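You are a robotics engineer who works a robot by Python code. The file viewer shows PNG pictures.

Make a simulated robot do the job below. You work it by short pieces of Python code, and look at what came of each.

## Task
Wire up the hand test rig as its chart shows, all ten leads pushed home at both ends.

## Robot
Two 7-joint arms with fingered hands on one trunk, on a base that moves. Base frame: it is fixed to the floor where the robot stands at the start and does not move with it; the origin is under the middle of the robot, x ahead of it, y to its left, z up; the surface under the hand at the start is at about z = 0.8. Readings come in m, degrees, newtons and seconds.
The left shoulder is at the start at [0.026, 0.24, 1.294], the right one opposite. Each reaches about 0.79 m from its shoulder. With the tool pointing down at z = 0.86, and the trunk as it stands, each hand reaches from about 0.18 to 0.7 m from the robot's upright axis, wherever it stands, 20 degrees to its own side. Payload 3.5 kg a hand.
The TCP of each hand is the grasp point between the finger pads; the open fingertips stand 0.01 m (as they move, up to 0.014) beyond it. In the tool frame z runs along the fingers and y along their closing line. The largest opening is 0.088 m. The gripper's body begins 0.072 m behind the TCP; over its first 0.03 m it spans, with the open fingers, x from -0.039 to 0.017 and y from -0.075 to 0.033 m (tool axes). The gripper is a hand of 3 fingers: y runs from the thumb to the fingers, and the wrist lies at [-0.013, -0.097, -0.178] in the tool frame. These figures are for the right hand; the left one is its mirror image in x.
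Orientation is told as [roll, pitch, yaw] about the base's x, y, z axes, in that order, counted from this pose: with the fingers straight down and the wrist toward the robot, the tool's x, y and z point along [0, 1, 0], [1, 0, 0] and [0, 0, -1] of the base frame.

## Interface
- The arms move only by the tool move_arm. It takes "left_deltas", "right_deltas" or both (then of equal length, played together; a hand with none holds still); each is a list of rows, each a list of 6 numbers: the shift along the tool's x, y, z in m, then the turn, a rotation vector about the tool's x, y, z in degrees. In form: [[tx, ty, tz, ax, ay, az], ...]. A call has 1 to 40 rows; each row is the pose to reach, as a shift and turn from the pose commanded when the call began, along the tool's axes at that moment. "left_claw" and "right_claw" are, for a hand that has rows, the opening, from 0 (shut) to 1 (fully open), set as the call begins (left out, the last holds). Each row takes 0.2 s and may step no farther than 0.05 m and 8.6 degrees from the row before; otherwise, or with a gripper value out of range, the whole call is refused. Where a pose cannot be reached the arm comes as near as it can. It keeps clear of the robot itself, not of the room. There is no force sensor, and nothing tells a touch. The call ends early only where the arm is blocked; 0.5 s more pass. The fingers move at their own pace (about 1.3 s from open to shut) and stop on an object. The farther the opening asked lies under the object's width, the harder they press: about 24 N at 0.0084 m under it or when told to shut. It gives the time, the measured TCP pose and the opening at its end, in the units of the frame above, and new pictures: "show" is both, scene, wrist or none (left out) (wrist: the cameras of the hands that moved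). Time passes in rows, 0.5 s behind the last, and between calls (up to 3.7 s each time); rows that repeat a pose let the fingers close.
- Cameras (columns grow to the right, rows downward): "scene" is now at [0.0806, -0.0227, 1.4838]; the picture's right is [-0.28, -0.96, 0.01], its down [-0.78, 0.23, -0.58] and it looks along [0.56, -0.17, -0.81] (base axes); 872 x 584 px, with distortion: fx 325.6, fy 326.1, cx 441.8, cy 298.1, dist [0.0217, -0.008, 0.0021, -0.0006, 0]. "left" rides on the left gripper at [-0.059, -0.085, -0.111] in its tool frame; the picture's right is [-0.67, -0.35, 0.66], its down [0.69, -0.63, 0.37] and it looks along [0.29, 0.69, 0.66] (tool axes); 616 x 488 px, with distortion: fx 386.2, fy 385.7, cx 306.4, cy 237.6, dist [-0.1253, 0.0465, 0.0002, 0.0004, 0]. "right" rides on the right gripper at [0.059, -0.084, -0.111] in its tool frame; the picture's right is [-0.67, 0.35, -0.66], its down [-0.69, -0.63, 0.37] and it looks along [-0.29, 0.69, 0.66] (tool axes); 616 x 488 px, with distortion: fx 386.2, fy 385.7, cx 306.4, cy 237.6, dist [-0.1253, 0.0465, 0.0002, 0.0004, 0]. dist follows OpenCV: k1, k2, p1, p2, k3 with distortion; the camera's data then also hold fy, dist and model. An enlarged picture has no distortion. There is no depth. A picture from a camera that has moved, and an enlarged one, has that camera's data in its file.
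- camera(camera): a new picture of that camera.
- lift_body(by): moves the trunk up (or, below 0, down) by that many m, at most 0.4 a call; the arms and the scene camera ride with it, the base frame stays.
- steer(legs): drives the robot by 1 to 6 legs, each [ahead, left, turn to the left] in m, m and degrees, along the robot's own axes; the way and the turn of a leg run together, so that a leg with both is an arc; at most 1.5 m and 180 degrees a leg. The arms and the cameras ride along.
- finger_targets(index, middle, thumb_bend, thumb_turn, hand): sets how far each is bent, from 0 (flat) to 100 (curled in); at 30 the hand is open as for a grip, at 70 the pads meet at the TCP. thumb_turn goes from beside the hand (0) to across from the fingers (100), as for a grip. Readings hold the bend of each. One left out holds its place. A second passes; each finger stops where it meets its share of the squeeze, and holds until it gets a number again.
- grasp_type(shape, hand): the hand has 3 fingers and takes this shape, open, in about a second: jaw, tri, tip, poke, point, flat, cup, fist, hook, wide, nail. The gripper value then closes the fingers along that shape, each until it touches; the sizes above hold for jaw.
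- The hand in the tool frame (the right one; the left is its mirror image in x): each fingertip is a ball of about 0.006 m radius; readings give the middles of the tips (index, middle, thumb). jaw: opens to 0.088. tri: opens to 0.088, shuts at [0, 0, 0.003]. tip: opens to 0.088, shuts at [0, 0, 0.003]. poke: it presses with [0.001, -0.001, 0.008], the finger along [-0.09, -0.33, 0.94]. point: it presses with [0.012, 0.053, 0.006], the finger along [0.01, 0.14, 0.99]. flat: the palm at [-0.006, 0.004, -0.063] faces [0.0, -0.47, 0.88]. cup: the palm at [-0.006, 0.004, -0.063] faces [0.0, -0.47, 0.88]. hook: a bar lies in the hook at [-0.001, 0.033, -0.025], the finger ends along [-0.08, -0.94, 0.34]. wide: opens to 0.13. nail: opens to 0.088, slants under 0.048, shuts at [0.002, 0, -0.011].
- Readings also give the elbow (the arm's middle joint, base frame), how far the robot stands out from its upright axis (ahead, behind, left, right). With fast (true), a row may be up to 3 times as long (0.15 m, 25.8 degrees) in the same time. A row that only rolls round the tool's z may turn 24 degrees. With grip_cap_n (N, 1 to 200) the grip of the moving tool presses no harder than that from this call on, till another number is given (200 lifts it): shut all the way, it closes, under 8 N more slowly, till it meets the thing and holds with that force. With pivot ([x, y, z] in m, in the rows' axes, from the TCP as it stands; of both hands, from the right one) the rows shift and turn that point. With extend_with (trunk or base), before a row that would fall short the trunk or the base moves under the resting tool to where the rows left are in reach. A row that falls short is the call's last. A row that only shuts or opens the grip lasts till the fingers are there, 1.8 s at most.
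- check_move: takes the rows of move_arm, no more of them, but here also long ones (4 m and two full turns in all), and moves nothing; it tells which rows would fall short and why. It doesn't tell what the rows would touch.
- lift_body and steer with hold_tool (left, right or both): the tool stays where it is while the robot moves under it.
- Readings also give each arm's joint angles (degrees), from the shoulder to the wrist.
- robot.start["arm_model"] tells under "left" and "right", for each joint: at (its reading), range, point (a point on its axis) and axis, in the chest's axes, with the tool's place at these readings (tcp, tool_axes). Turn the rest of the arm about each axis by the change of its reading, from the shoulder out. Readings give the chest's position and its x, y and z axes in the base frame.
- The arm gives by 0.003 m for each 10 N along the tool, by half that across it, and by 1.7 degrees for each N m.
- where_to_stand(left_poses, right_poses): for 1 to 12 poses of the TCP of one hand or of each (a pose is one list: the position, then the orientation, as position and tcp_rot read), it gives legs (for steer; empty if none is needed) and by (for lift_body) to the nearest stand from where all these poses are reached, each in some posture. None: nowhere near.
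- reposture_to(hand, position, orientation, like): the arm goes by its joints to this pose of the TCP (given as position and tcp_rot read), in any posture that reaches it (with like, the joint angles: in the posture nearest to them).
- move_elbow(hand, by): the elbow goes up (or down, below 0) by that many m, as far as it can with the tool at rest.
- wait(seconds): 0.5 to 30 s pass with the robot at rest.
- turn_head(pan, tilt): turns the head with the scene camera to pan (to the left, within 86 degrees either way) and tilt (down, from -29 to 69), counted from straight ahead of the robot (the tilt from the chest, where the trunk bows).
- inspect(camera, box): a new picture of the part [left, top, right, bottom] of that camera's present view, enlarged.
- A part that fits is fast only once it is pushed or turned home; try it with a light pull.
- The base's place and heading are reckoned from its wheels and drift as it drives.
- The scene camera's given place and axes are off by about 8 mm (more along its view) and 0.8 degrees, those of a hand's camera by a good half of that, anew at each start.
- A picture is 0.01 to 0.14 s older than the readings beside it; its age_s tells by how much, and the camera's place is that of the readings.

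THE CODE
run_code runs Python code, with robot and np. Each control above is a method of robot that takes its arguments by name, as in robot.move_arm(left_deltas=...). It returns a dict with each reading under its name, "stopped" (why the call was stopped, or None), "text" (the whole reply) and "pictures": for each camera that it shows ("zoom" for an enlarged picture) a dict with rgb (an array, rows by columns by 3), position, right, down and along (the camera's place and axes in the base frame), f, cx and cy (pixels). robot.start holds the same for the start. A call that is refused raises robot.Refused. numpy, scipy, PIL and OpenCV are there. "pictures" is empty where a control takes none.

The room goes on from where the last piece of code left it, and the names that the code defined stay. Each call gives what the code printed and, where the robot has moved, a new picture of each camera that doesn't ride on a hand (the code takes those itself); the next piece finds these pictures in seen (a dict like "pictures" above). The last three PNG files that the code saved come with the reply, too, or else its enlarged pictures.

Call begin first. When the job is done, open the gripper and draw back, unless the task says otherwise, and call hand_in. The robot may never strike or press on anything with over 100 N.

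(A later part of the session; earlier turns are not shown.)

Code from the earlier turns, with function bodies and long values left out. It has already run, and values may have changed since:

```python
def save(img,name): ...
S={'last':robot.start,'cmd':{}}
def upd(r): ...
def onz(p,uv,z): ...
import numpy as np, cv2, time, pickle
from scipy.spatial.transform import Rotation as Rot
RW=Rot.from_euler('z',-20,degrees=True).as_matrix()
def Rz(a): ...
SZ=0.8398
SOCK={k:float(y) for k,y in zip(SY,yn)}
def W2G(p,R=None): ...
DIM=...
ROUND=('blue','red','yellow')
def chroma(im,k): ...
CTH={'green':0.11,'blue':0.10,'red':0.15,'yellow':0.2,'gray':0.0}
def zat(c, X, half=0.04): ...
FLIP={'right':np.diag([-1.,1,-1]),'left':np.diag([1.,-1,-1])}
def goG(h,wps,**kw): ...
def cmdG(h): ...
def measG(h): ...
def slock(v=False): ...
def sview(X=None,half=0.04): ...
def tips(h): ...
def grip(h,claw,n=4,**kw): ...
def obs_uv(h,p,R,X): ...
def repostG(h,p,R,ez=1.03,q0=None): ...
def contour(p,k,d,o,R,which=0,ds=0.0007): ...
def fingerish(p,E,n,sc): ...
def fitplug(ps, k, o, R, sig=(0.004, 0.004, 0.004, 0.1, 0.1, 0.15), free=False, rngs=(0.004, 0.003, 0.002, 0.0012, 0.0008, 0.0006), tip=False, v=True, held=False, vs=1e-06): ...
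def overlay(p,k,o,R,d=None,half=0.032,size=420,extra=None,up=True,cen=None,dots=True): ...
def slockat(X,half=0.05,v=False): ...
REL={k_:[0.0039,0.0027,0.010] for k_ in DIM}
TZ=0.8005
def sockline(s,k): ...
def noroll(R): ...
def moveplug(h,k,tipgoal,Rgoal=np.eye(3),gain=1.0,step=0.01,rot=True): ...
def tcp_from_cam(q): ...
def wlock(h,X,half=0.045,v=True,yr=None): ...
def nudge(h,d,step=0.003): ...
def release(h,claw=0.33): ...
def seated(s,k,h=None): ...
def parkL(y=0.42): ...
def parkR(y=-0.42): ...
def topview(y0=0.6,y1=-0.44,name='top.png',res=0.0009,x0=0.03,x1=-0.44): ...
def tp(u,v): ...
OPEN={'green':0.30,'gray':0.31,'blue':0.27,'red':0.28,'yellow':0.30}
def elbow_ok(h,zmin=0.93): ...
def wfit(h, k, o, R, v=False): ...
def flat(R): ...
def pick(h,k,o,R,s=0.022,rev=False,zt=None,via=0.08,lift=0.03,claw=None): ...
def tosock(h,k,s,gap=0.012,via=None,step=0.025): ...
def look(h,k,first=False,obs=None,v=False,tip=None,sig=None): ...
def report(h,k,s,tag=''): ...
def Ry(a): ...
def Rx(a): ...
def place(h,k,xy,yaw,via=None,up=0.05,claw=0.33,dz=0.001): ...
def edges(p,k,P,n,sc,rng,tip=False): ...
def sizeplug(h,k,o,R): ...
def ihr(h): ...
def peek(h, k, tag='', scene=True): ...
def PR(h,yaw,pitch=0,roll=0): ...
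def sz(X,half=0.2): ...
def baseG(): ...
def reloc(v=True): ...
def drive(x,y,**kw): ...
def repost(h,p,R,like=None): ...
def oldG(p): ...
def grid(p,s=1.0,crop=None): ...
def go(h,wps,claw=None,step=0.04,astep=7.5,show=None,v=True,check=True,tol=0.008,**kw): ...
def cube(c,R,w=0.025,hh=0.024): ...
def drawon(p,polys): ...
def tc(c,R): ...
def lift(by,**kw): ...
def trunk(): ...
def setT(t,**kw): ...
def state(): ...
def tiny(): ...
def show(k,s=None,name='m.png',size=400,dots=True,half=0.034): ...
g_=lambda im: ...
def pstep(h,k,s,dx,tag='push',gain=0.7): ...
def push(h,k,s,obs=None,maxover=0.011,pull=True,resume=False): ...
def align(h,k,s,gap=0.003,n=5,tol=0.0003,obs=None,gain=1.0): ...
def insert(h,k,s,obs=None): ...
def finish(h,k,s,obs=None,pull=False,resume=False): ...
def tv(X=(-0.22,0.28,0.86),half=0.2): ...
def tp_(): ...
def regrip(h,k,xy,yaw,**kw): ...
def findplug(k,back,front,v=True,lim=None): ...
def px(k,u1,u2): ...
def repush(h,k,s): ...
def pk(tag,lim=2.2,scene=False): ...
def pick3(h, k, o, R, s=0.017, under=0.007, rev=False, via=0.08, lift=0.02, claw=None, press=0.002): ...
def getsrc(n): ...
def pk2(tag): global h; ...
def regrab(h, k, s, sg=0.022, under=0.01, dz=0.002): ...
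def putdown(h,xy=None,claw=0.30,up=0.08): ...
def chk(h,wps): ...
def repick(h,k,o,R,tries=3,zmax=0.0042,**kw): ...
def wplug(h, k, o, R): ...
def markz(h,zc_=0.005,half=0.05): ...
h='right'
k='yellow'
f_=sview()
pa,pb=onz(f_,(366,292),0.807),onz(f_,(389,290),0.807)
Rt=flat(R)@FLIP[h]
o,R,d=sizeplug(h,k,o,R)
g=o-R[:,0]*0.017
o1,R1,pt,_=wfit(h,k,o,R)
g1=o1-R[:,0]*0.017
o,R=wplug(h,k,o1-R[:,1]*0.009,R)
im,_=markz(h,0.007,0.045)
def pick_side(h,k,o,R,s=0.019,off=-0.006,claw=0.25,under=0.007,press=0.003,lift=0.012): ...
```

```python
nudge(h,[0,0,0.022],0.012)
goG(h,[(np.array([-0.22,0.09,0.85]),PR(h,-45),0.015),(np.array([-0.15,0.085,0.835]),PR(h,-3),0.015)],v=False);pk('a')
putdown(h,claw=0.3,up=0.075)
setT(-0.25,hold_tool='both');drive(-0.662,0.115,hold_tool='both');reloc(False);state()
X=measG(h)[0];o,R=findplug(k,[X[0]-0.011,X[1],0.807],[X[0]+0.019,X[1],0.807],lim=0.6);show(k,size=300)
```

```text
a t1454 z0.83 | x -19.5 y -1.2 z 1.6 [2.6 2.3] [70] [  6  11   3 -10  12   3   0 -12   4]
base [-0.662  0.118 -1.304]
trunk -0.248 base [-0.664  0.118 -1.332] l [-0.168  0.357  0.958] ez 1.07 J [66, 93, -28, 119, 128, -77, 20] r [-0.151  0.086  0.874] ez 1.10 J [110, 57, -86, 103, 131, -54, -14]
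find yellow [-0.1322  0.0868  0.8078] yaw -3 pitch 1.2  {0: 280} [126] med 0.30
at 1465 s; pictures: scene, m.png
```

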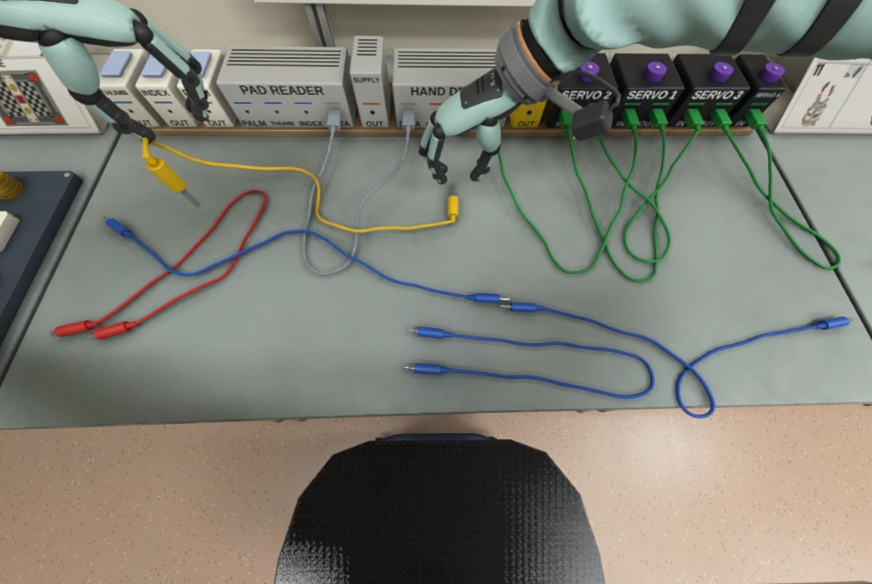

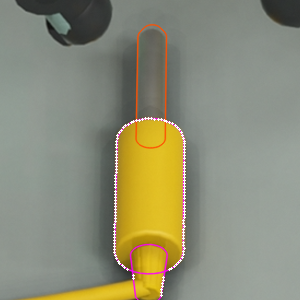

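```python
def elbG(h): return np.round(W2G(RW.T@np.array(S['last'][h+'_elbow'])),2)
print(elbG(h));upd(robot.move_elbow(hand=h,by=-0.07));print(elbG(h))
def pushR(h,k,s,resume=False,maxover=0.011,tight=0.0103):
    Lt=DIM[k][3];tipx=lambda:S['plug'][0][0]+Lt;gapf=lambda:-S['plug'][0][0]
    if not resume: S['p0']=(S['plug'][0][0],cmdG(h)[0][0]);S['tight']=False
    over=lambda:(cmdG(h)[0][0]-S['p0'][1])-(S['plug'][0][0]-S['p0'][0]);log=[];ihx=lambda:abs(S['ih'][0][0])
    def lk(tag):
        look(h,k,tip=());o,R=S['plug'];a=Rot.from_matrix(R).as_euler('xyz',degrees=True)
        log.append('%s g%.1f ov%.1f ih%.1f/%.1f p%.0f y%.0f'%(tag,gapf()*1000,over()*1000,ihx()*1000,S['ih'][0][2]*1000,a[1],a[2]))
    def end(ok,msg): print(' | '.join(log));report(h,k,s,msg);return ok
    def step(dx,gain=0.7):
        o,R=S['plug'];lat=np.zeros(3)
        if tipx()>0.001: lat[1:]=np.clip(np.array([SOCK[s],SZ])-(o-R[:,0]*0.018)[1:],-0.0018,0.0018)*gain
        nudge(h,lat+[dx,0,0])
    if not resume:
        moveplug(h,k,[0.003,SOCK[s],SZ],rot=False,step=0.003);lk('start')
        if tipx()<0.0015:
            step(0.0018);lk('s2')
            if tipx()<0.0015: return end(False,'MISS')
    for i in range(22):
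        if gapf()<0.0007: break
        if tipx()<0.0035 and over()>0.005: return end(False,'MISS')
        if over()>maxover or ihx()<0.0125: return end(False,'TOO HARD')
        if tight and not S['tight'] and over()>0.0035 and tipx()>0.004:
            grip(h,max(0,(DIM[k][1]-tight)/0.089),n=3);S['tight']=True;lk('tight');continue
        step(min(0.006,max(0.0022,gapf()-0.004)) if tipx()>0.004 and over()<0.003 else 0.0022);lk('')
    g0=gapf();still=0
    for i in range(4):
        if over()>maxover-0.001 or ihx()<0.0135: break
        step(0.0018,0.4);lk('home?');still=still+1 if g0-gapf()<0.0002 else 0;g0=gapf()
        if still and over()>0.005: break
    if gapf()>0.0009: return end(False,'NOT HOME')
    return end(True,'HOME')
def finishR(h,k,s,resume=False,**kw):
    ok=True
    if not resume: ok=align(h,k,s,gap=0.004,n=6,gain=0.85)
    ok=ok and pushR(h,k,s,resume=resume,**kw);print('OK' if ok else 'FAILED',np.round(tips(h)*1000,1).ravel())
    if ok:
        ov=(cmdG(h)[0][0]-S['p0'][1])-(S['plug'][0][0]-S['p0'][0]);nudge(h,[-max(0,min(ov-0.004,0.003)),0,0])
        release(h,OPEN[k]+0.03);seated(s,k)
    show(k,s,size=300);return ok
s='D_STOP'
if repick(h,k,o,R,s=0.0205,claw=0.28,lift=0.02):
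    tosock(h,k,s,step=0.015);look(h,k,first=True);report(h,k,s);show(k,s,size=300)
```

```text
[-0.29 -0.26  1.1 ]
[-0.28 -0.27  1.03]
pick n 86 wrist-scene [-0.3 -0.9  0.3] move [  1.9   0.6 -15.2]
pick n 97 wrist-scene [-0.4 -1.   0.4] move [-1.   0.4 -5.9]
grip z 0.8091 w 0.0117 0.0124 [[4.9, 10.4, 2.9], [-8.9, 10.7, 3.1], [0.2, -11.6, 2.1]]
up t1472 z0.83 | x -20.3 y -1.2 z 0.2 [3.2 2.5] [69] [  5  10   3  -9  11   3   0 -12   2]
 | tip -14.5 -4.5 1.6 | gap 43.47 | rpy 0.0 -3.2 -2.6 | ih -20.3 -0.9 0.4 | n 71 134 lk 51 med 0.26
at 1474 s; pictures: scene, m.png
```

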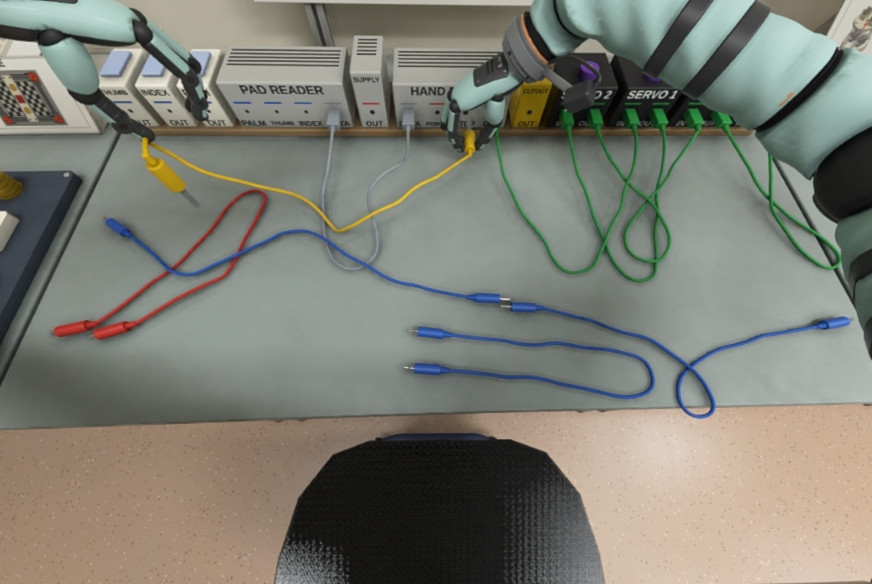

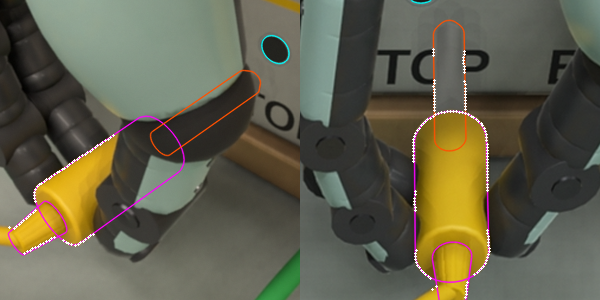

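```python
finishR(h,k,s)
```

```text
al0 | tip -4.4 -0.4 0.1 | gap 33.37 | rpy 0.0 0.1 -0.6 | ih -20.3 -0.9 0.6 | n 72 133 lk 47 med 0.32
start g25.3 ov-0.7 ih20.3/0.4 p-1 y-1 |  g22.8 ov-1.0 ih20.3/0.4 p-1 y-1 |  g18.6 ov0.8 ih19.8/0.2 p-1 y-1 |  g13.3 ov1.5 ih19.7/0.5 p-1 y-1 |  g10.6 ov4.8 ih17.2/0.6 p-0 y-1 | tight g10.3 ov4.5 ih16.7/0.7 p-1 y-1 |  g10.0 ov6.4 ih16.1/0.8 p-1 y0 |  g6.7 ov5.3 ih16.8/0.5 p-1 y-0 |  g4.7 ov5.5 ih16.6/0.4 p-1 y-0 |  g3.0 ov6.0 ih16.4/0.4 p-1 y-0 |  g1.1 ov6.3 ih16.4/0.3 p-1 y-0 |  g-0.0 ov7.4 ih16.3/0.3 p-1 y0 | home? g-0.1 ov9.1 ih15.4/0.2 p-1 y0
HOME | tip 29.1 -0.0 1.0 | gap -0.13 | rpy -0.0 -1.4 0.1 | ih -15.4 -0.7 0.2 | n 82 96 lk 30 med 0.25
OK [  4.6   9.6   2.8  -8.8  12.1   3.    2.  -11.5   2.4]
seated D_STOP gap -0.39 dy dz [-0.09  0.2 ] rpy [-0.  -1.   0.3] [131]
at 1489 s; pictures: scene, m.png
```

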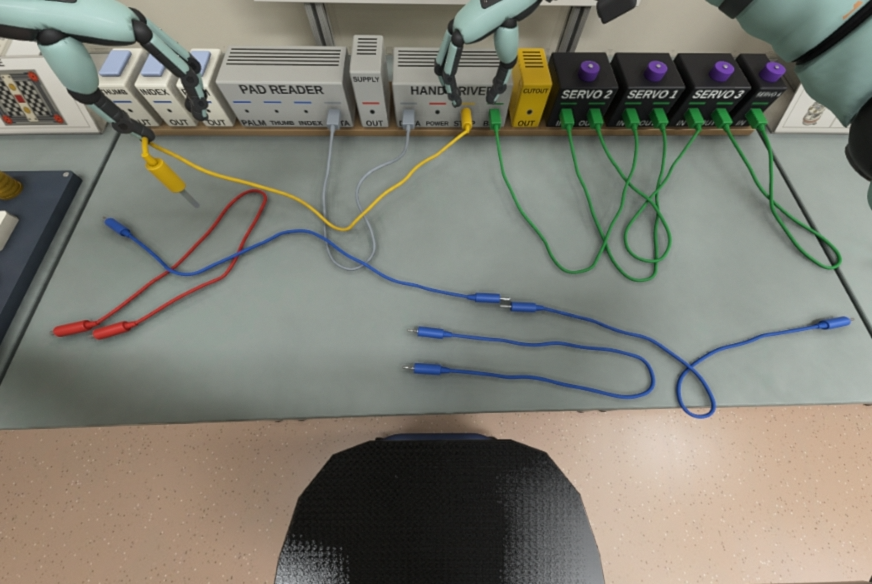

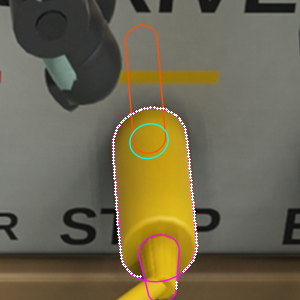

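```python
goG('right',[(np.array([-0.13,0.0,0.98]),PR('right',0,5)),(np.array([-0.17,-0.15,1.0]),PR('right',-10))],v=False)
drive(-0.69,0.27,hold_tool='left');setT(-0.18,hold_tool='left');reloc(False)
h='left';A=np.array([-0.041,0.0645,SZ])
for rl in(25,-25):
    Rt=PR(h,-12,0,rl);print(rl,np.round(Rt[:,2],2),np.round(Rt[:,1],2))
state();tiny()
```

```text
base [-0.693  0.264 -0.932]
25 [ 0.09  0.41 -0.91] [-0.19 -0.89 -0.42]
-25 [-0.09 -0.41 -0.91] [-0.19 -0.89  0.42]
trunk -0.180 base [-0.691  0.261 -1.069] l [-0.167  0.354  0.958] ez 1.08 J [76, 59, -49, 112, 99, -80, 41] r [-0.196 -0.004  1.067] ez 1.14 J [77, 79, -39, 94, 154, -102, -10]
at 1498 s; pictures: scene
```

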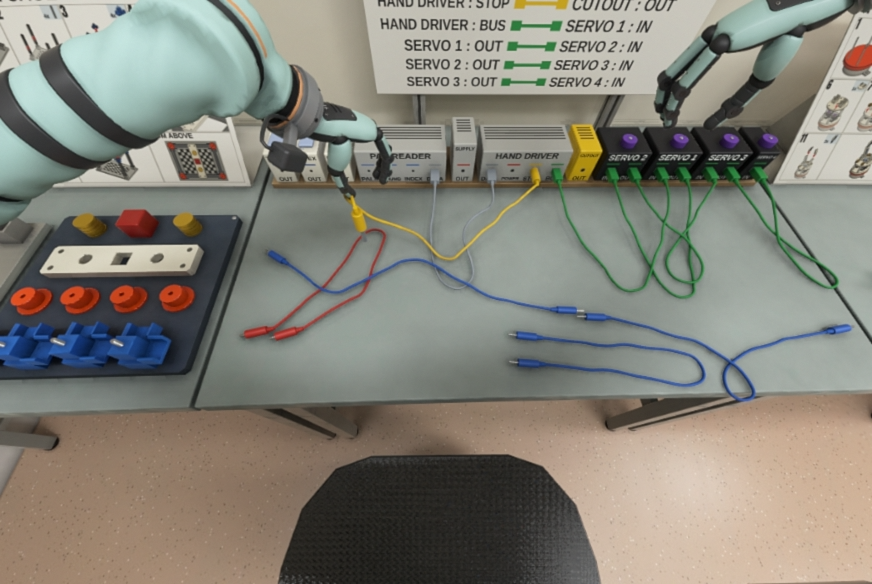

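```python
Rt=PR(h,15,0,-25);u_=np.array([-0.12,0.45,0.11]);u_/=np.linalg.norm(u_)
def thumb_at(D,step=0.015):
    goG(h,[(A+u_*D-Rt@[0,-0.024,0],Rt,step)],v=False)
thumb_at(0.42,0.02);thumb_at(0.47,0.01);state()
def thview():
    X=measG(h)[0]+Rt@[0,-0.024,0];p1=zat(h,X,0.05);f=sview();return np.hstack([p1['rgb'],cv2.resize(f['rgb'][60:380,150:628],(729,488))])
save(thview(),'m.png');print(np.round(tips(h)*1000,1).ravel(),[ (k_,v) for k_,v in S['last'].items() if 'left' in k_ and ('bend' in k_ or 'finger' in k_)])
```

```text
trunk -0.180 base [-0.691  0.261 -1.069] l [-0.154  0.484  0.959] ez 1.01 J [44, 66, -18, 95, 140, -75, -32] r [-0.196 -0.004  1.068] ez 1.14 J [77, 79, -39, 94, 154, -102, -10]
[ -4.9  23.4   2.6   8.7  23.6   2.8   0.3 -23.6   3. ] [('left_bend', [54.0, 54.0, 56.0, 100.0]), ('left_fingertips', [[-0.0049, 0.0234, 0.0026], [0.0087, 0.0236, 0.0028], [0.0003, -0.0236, 0.003]])]
at 1503 s; pictures: scene, m.png
```

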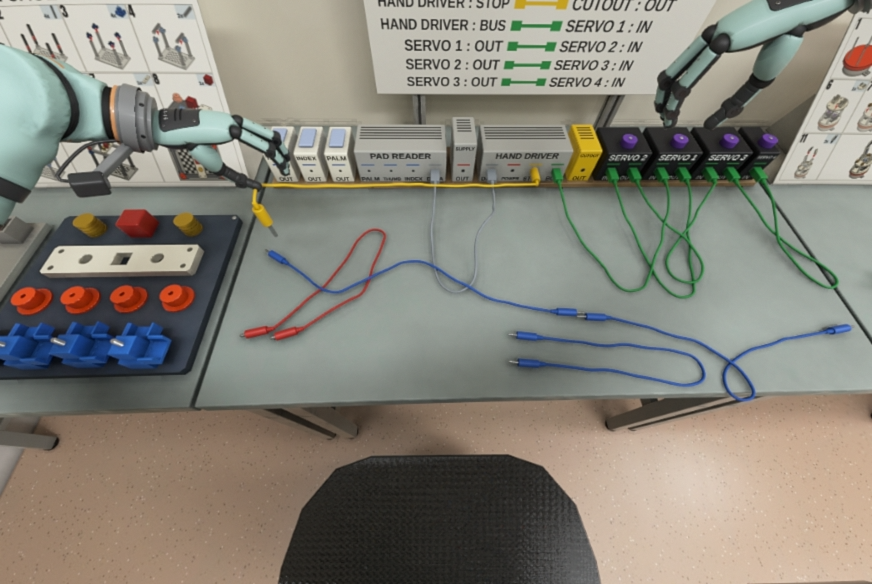

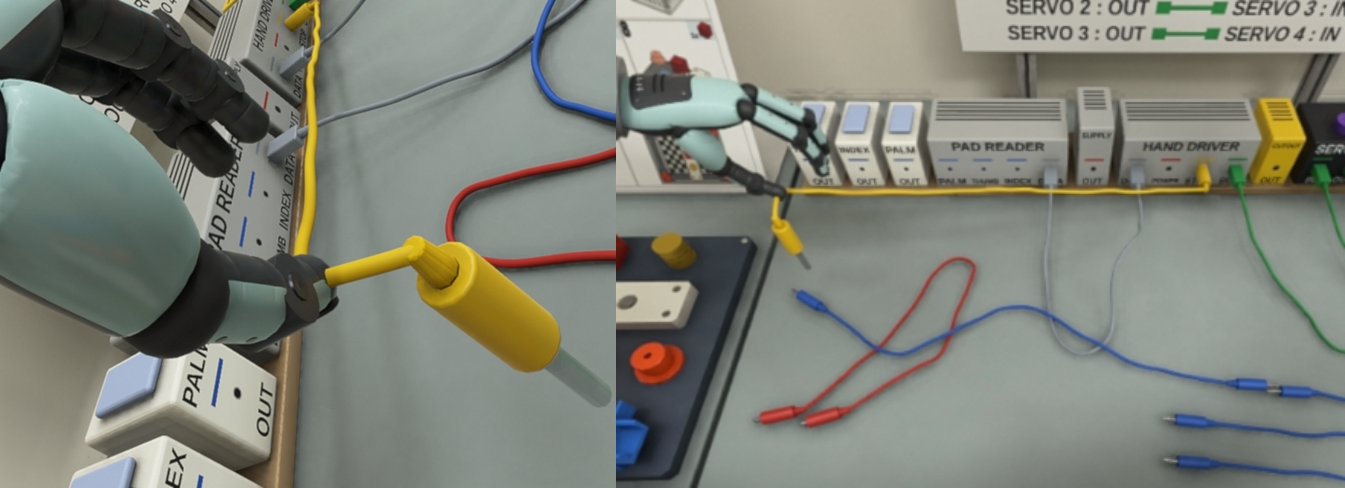

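```python
def yel():
    p=zat(h,measG(h)[0]+Rt@[0,-0.024,0],0.05);m=chroma(cv2.GaussianBlur(p['rgb'],(0,0),1),'yellow')[1]>CTH['yellow'];return int(m[200:480,330:].sum()),p['rgb']
ims=[]
for D in(0.473,0.476,0.479,0.482):
    thumb_at(D,0.003);n_,im=yel();ims.append(im[::2,::2]);e=(measG(h)[0]-cmdG(h)[0])@u_
    print(D,n_,np.round(tips(h)[2]*1000,1),S['last']['left_bend'],'lag %.1f'%(e*1000))
    if n_<3000 or tips(h)[2][1]>-0.019: break
save(np.hstack(ims),'m.png')
```

```text
0.473 11631 [ -0.1 -22.8   2.6] [54.0, 54.0, 55.0, 100.0] lag -1.1
0.476 11320 [ -0.1 -22.8   2.6] [54.0, 54.0, 54.0, 100.0] lag -2.7
0.479 11328 [ -0.3 -22.3   3.5] [54.0, 54.0, 55.0, 100.0] lag -2.3
0.482 11696 [ -0.3 -21.6   1.5] [54.0, 54.0, 55.0, 100.0] lag -3.0
at 1505 s; pictures: scene, m.png
```

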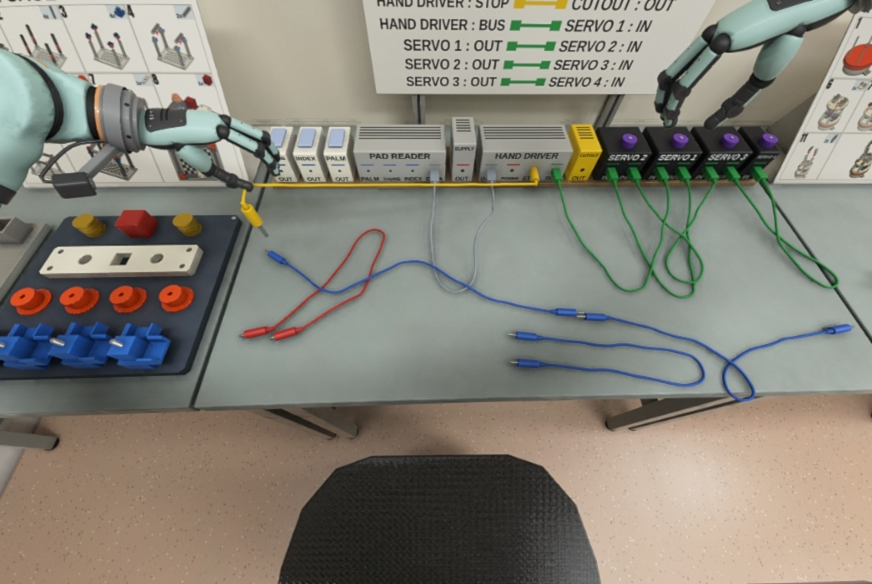

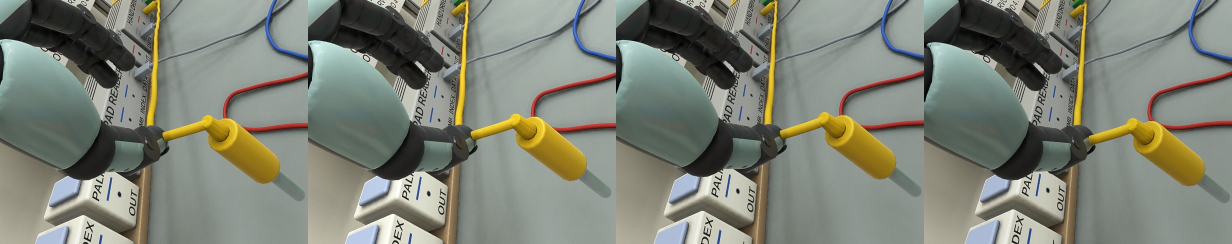

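```python
upd(robot.wait(seconds=4));n_,im=yel();print(n_,np.round(tips(h)[2]*1000,1),(measG(h)[0]-cmdG(h)[0])@u_)
X=measG(h)[0]+Rt@[0,-0.024,0];p2=sview(X,0.03);seated('D_STOP','yellow');p3=S['ps'][0]
save(np.hstack([im,cv2.resize(p2['rgb'],(729,488)),cv2.resize(p3['rgb'],(729,488))[:,180:550]]),'m.png')
```

```text
12154 [  0.4 -23.9   1.5] -0.0029284537814076575
seated D_STOP gap -0.89 dy dz [0.25 0.01] rpy [ 0.  -0.1 -1.8] [117]
at 1509 s; pictures: scene, m.png
```

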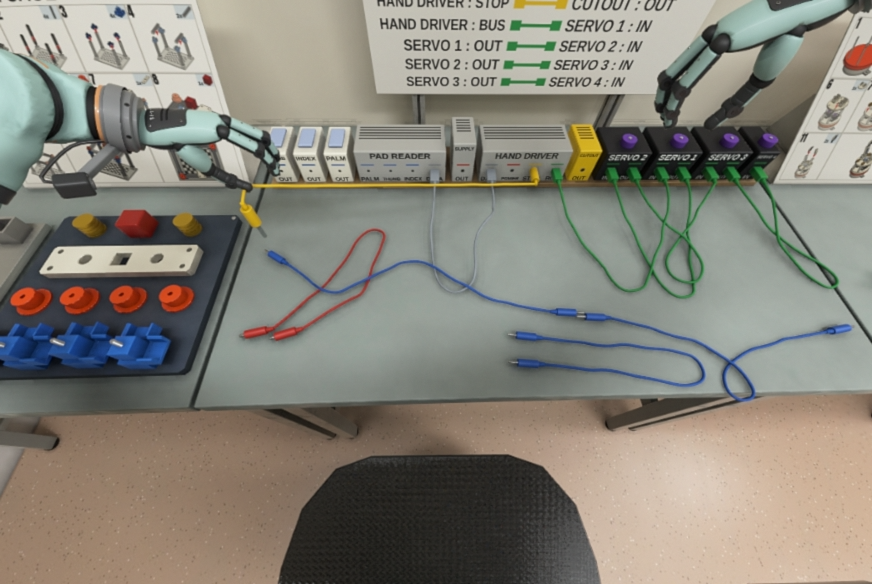

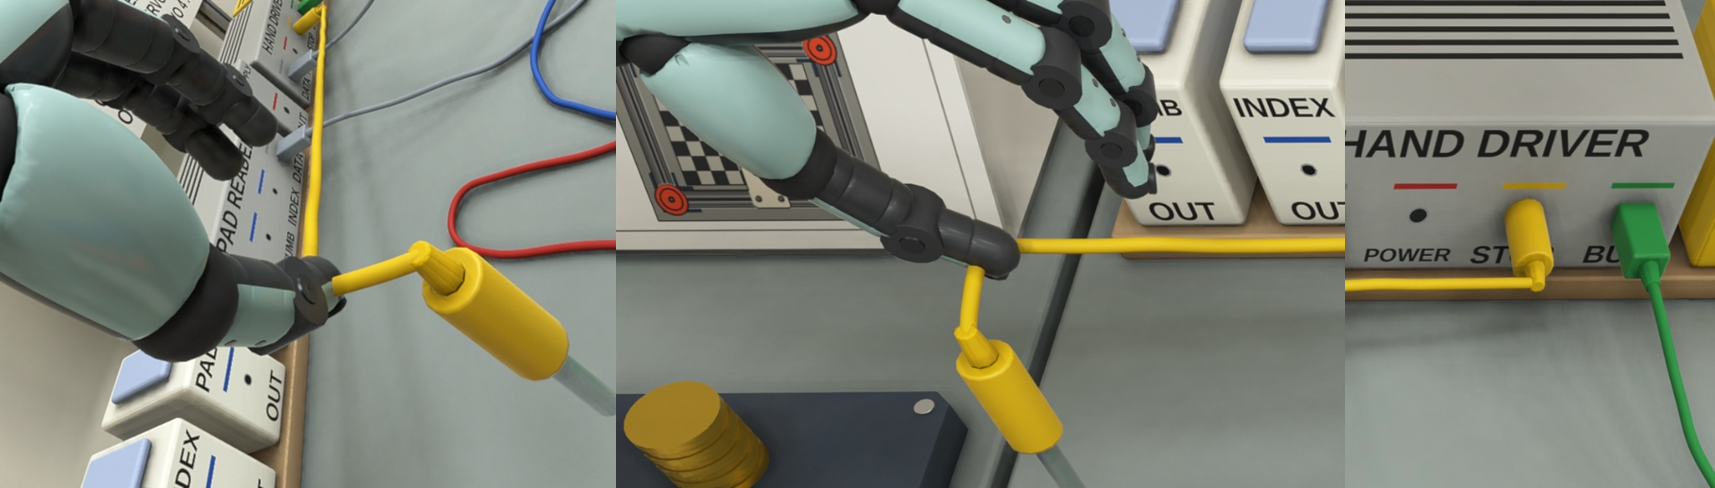

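```python
thumb_at(0.42,0.01)
goG(h,[(np.array([-0.19,0.38,0.98]),PR(h,0,0,0),0.02)],v=False)
goG('right',[(np.array([-0.22,-0.05,1.1]),PR('right',-10))],v=False)
drive(-0.71,-0.33);reloc(False);state()
u_=np.array([-0.13,-0.43,0.13]);u_/=np.linalg.norm(u_);Rt=PR(h,-15,0,0);print(np.round(-Rt[:,1],2),np.round(-u_,2))
thumb_at(0.42,0.02);thumb_at(0.455,0.01);n_,im=yel();print(n_,np.round(tips(h)[2]*1000,1),(measG(h)[0]-cmdG(h)[0])@u_);save(im,'m.png');state()
```

```text
base [-0.709 -0.343 -0.969]
trunk -0.181 base [-0.705 -0.33  -1.074] l [-0.208 -0.214  0.981] ez 1.08 J [75, 59, -43, 101, 133, -91, -7] r [-0.238 -0.642  1.101] ez 1.16 J [77, 87, -37, 93, 163, -108, -12]
[ 0.26  0.97 -0.  ] [ 0.28  0.92 -0.28]
12016 [ -0.1 -23.8   2.4] 0.0018935933773136819
trunk -0.181 base [-0.704 -0.329 -1.074] l [-0.174 -0.379  0.967] ez 1.08 J [89, 28, -50, 71, 131, -96, -17] r [-0.239 -0.645  1.1  ] ez 1.16 J [77, 87, -36, 93, 163, -108, -12]
at 1525 s; pictures: scene, m.png
```

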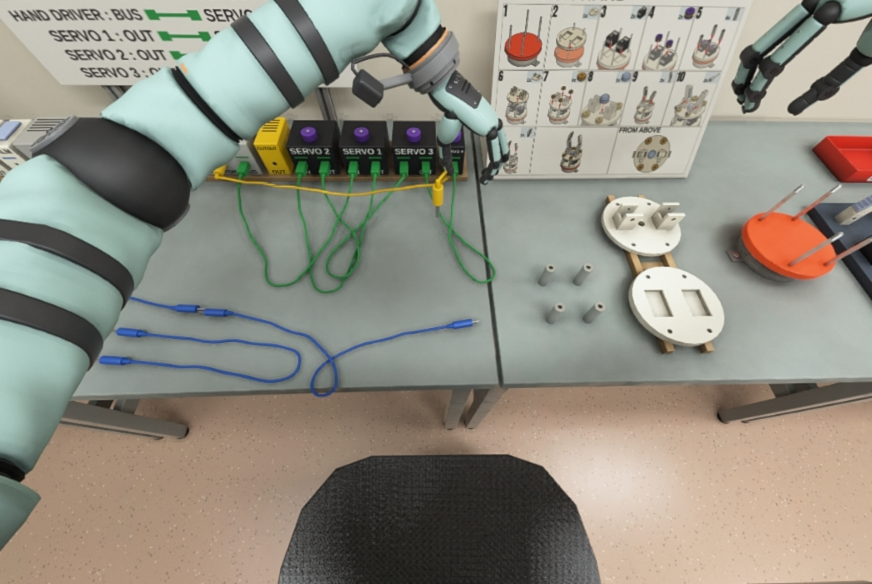

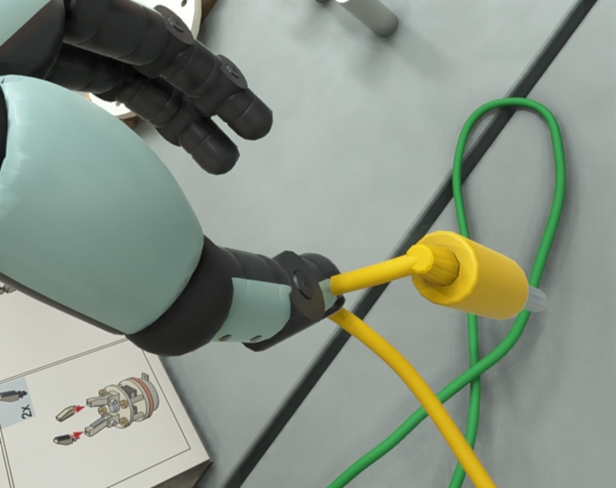

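```python
ims=[]
for D in(0.462,0.467,0.471,0.475,0.478,0.481):
    thumb_at(D,0.003);n_,im=yel();ims.append(im[::2,::2]);e=(measG(h)[0]-cmdG(h)[0])@u_
    print(D,n_,np.round(tips(h)[2]*1000,1),S['last']['left_bend'],'lag %.1f'%(e*1000))
    if n_<5000 or tips(h)[2][1]<-0.029 or e<-0.003: break
while len(ims)%3: ims.append(ims[-1]*0)
save(np.vstack([np.hstack(ims[i:i+3]) for i in range(0,len(ims),3)]),'m.png')
```

```text
0.462 11634 [  0.9 -24.3   1.9] [54.0, 54.0, 54.0, 100.0] lag -0.5
0.467 11544 [  0.7 -24.1   2.7] [54.0, 54.0, 54.0, 100.0] lag -0.1
0.471 11713 [ -0.5 -25.3   3. ] [54.0, 54.0, 53.0, 100.0] lag -0.3
0.475 11333 [  0.3 -26.4   3.1] [54.0, 54.0, 52.0, 100.0] lag -0.1
0.478 11404 [  0.1 -27.1   1.9] [54.0, 54.0, 54.0, 100.0] lag -1.2
0.481 11230 [  0.5 -25.6   2.6] [54.0, 54.0, 53.0, 100.0] lag -2.8
at 1531 s; pictures: scene, m.png
```

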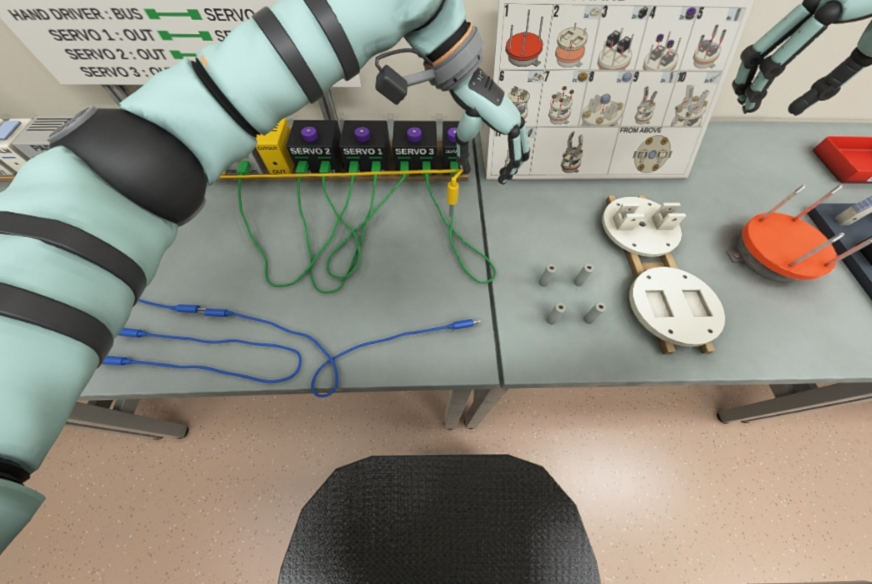

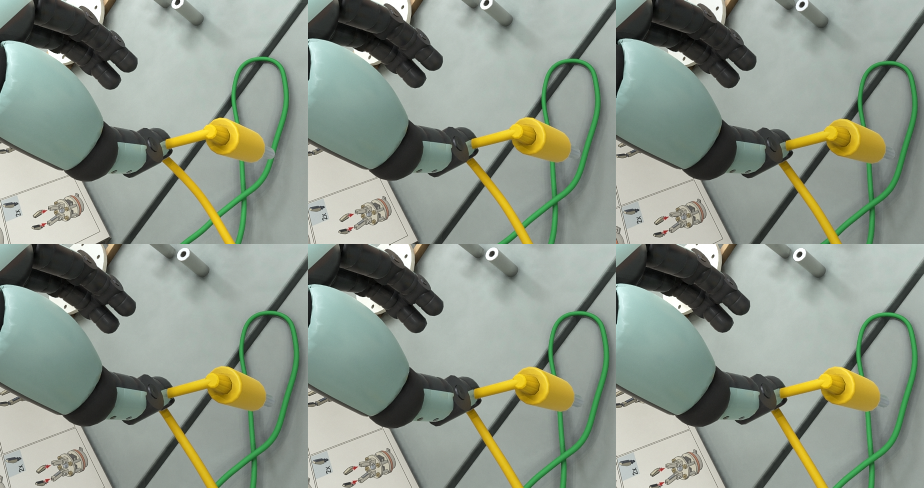

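```python
X=measG(h)[0]+Rt@[0,-0.025,0];a1=zat(h,X,0.012)['rgb'];a2=sview(X,0.015)['rgb']
thumb_at(0.44,0.01)
X=measG(h)[0]+Rt@[0,-0.025,0];b1=zat(h,X,0.012)['rgb'];b2=sview(X,0.015)['rgb']
save(np.vstack([np.hstack([a1,cv2.resize(a2,(729,488))]),np.hstack([b1,cv2.resize(b2,(729,488))])]),'m.png')
```

```text
at 1533 s; pictures: scene, m.png
```

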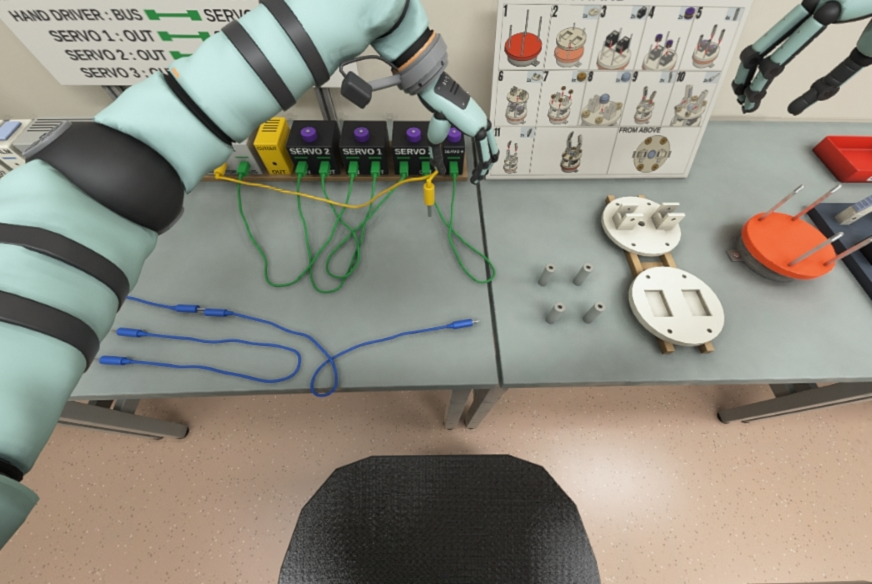

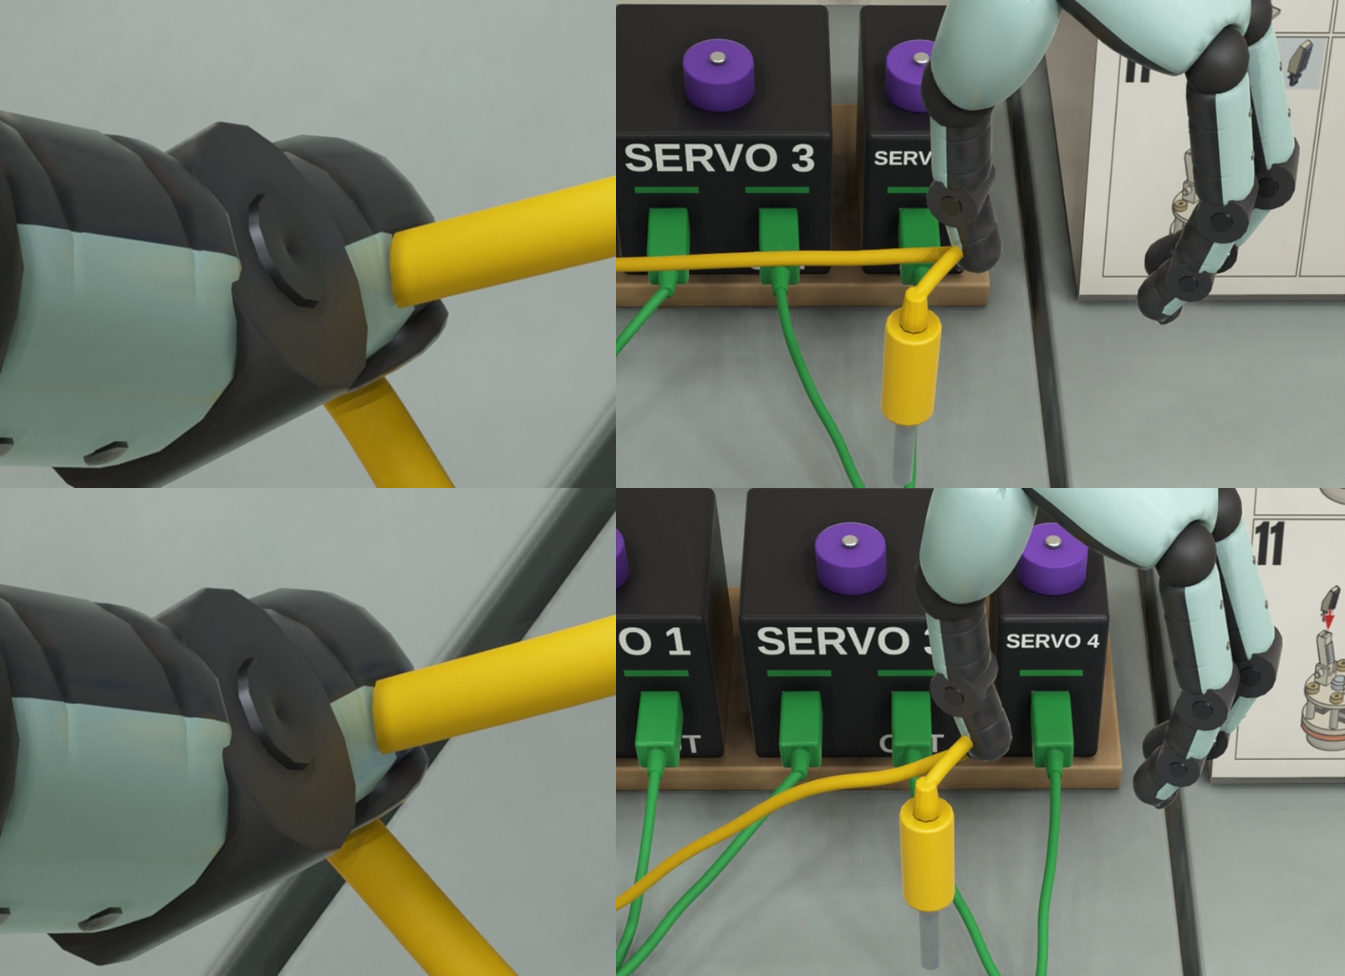

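```python
thumb_at(0.40,0.015);Rt=PR(h,70,-10,0);thumb_at(0.40,0.015);thumb_at(0.455,0.012);state()
def pulltest(Ds,lim=-0.003):
    ims=[]
    for D in Ds:
        thumb_at(D,0.003);n_,im=yel();X=measG(h)[0]+Rt@[0,-0.025,0];ims.append(zat(h,X,0.012)['rgb'][::2,::2]);e=(measG(h)[0]-cmdG(h)[0])@u_
        print(D,n_,np.round(tips(h)[2]*1000,1),S['last']['left_bend'],'lag %.1f'%(e*1000))
        if n_<5000 or e<lim: break
    while len(ims)%3: ims.append(ims[-1]*0)
    save(np.vstack([np.hstack(ims[i:i+3]) for i in range(0,len(ims),3)]),'m.png')
pulltest((0.462,0.467,0.471,0.475,0.478,0.481))
```

```text
trunk -0.181 base [-0.704 -0.329 -1.074] l [-0.144 -0.364  0.965] ez 1.10 J [91, 40, -63, 96, 85, -83, 86] r [-0.24  -0.644  1.1  ] ez 1.16 J [77, 87, -37, 93, 163, -108, -12]
0.462 7744 [ -0.2 -24.4   2.3] [54.0, 54.0, 54.0, 100.0] lag 0.2
0.467 7388 [ -0.8 -25.    2.7] [54.0, 54.0, 55.0, 100.0] lag 0.3
0.471 7799 [ -0.6 -23.9   2.1] [54.0, 54.0, 54.0, 100.0] lag 0.6
0.475 7680 [  1.4 -23.9   2.4] [54.0, 54.0, 53.0, 100.0] lag 0.2
0.478 7558 [  1.  -25.2   2.8] [54.0, 54.0, 55.0, 100.0] lag -0.4
0.481 7579 [  1.9 -25.5   2.6] [54.0, 54.0, 55.0, 100.0] lag -1.8
at 1544 s; pictures: scene, m.png
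```

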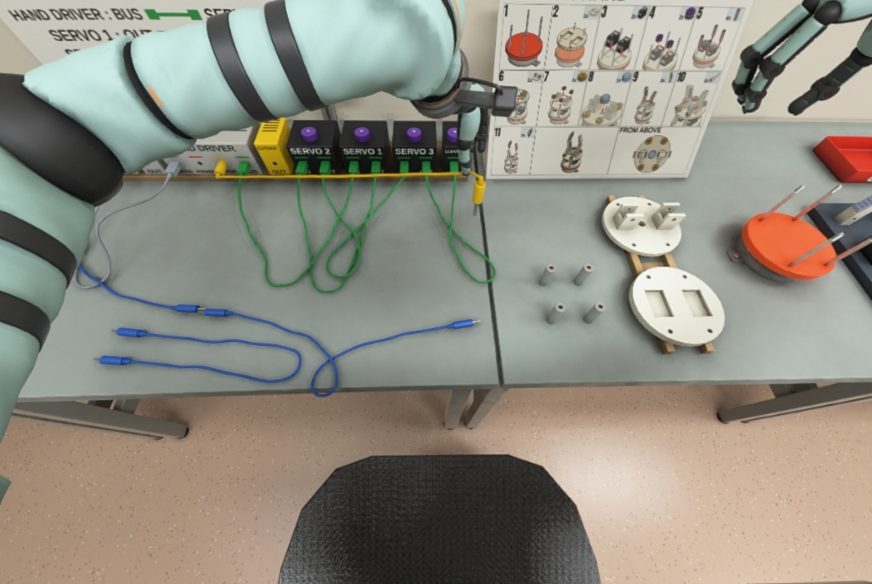

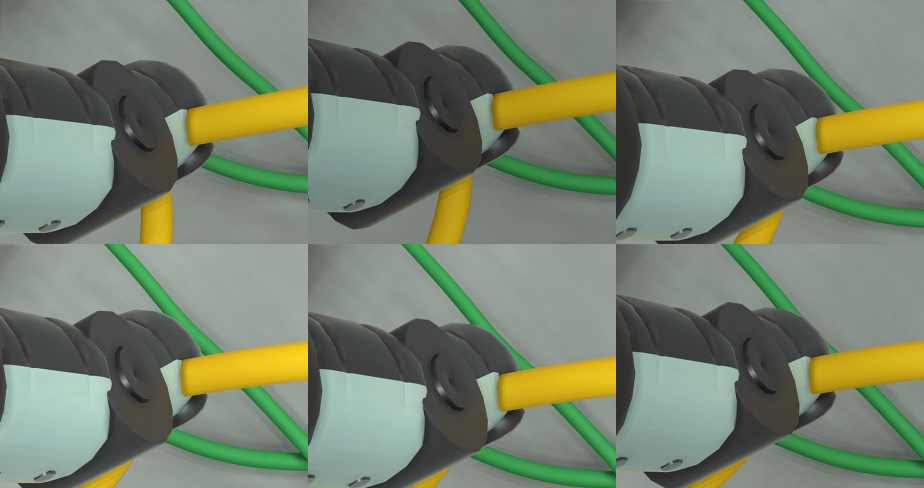

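```python
ims=[]
def snap(tag):
    X=measG(h)[0]+Rt@[-0.012,-0.025,0];p=zat(h,X,0.022);ims.append(p['rgb'][::2,::2]);print(tag,np.round(tips(h)[2]*1000,1),'lag %.1f'%((measG(h)[0]-cmdG(h)[0])@u_*1000))
snap('0');thumb_at(0.484,0.003);snap('484');thumb_at(0.487,0.003);snap('487');upd(robot.wait(seconds=6));snap('wait')
save(np.hstack(ims),'m.png')
```

```text
0 [  1.9 -25.5   2.6] lag -1.8
484 [  1.9 -25.5   2.6] lag -3.1
487 [  2.3 -24.4   1.9] lag -4.2
wait [ -1.1 -23.5   3.7] lag 0.1
at 1551 s; pictures: scene, m.png
```

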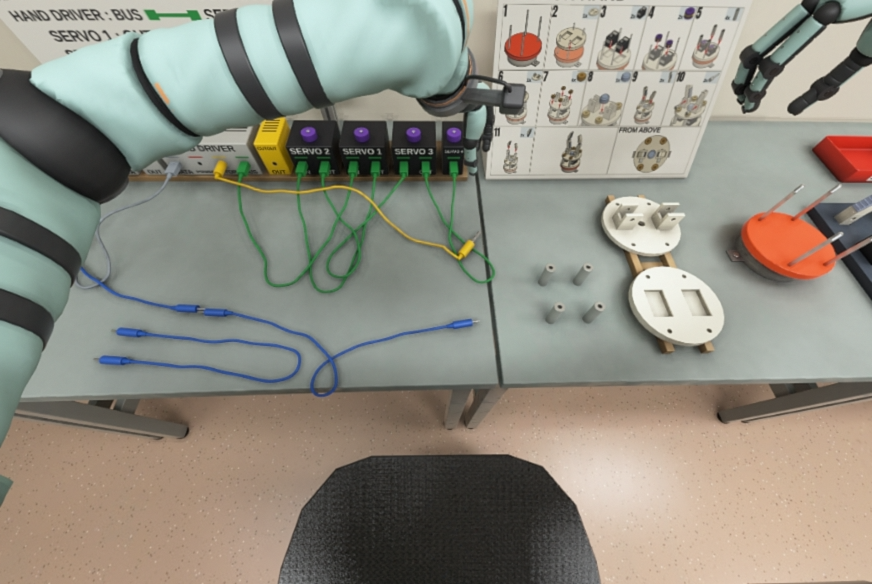

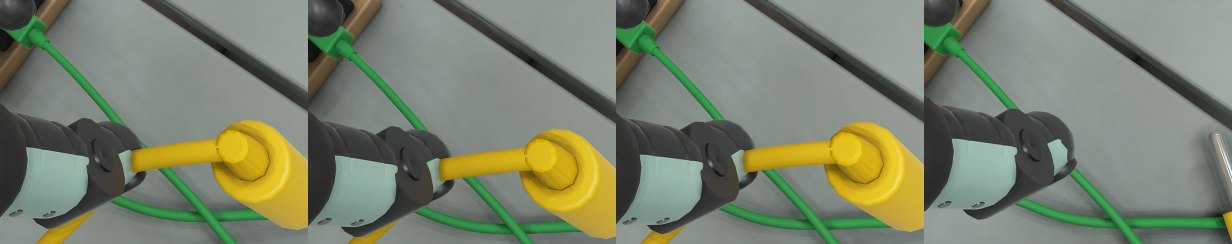

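```python
goG('left',[(np.array([-0.2,-0.2,1.02]),PR('left',45)),(np.array([-0.2,0.0,1.02]),PR('left',25))],v=False)
setT(-0.22);drive(-0.69,-0.28);reloc(False);state()
_=topview(0.1,-0.48,res=0.0006,x0=0.02,x1=-0.32)
```

```text
base [-0.698 -0.28  -0.574]
trunk -0.220 base [-0.699 -0.28  -0.592] l [-0.187  0.051  0.982] ez 1.09 J [56, 91, -23, 98, 146, -90, -12] r [-0.225 -0.591  1.062] ez 1.11 J [75, 89, -29, 96, 164, -110, -8]
at 1558 s; pictures: scene, top.png
```

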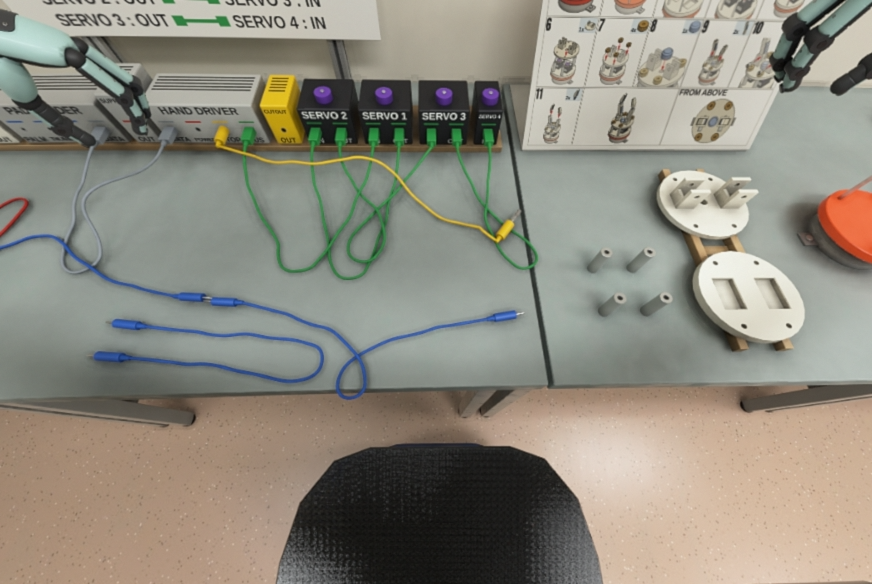

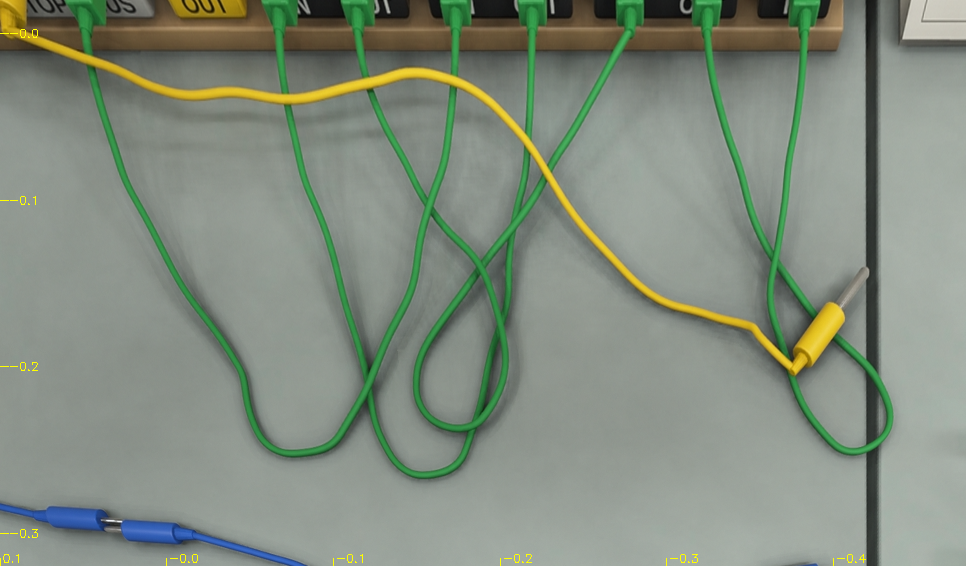

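```python
h='right';k='yellow'
a_,b_=tp(806,352),tp(833,311);yaw=np.degrees(np.arctan2(*(b_-a_)[1::-1]));R=Rz(yaw);o=np.r_[b_[:2],TZ+0.010]
Rt=R@FLIP[h];g=o-R[:,0]*0.021
goG(h,[(np.array([-0.2,-0.45,1.0]),Rt),(g+[0,0,0.06],Rt,0.025)],claw=0.28,v=False);elbow_ok(h)
def fit2(h,k,o,R,sig=(.005,.005,.004,.01,.15,.15)):
    X=o-R[:,0]*0.015;slock();pw=wlock(h,X,v=False);ps=[pw,sview(X)]
    o,R,d=fitplug(ps,k,o,R,sig=sig,rngs=(.006,.004,.003,.002,.0012,.0008,.0006),held=True,vs=0.0005,v=False);R=noroll(R) if k in ROUND else R
    S['plug']=(o,R);S['ps']=ps;print(np.round(o,4),np.round(Rot.from_matrix(R).as_euler('xyz',degrees=True),1),S['fitq']);return o,R,pw['tcp'][0]
o,R,pt=fit2(h,k,o,R);show(k,size=400)
```

```text
[-0.1741 -0.3986  0.814 ] [  0.   -6.4 -37.6] {'n': [137, 128], 'sd': array([0.0004, 0.0004, 0.0006]), 'med': np.float64(0.11470892544148963)}
at 1562 s; pictures: scene, m.png
```

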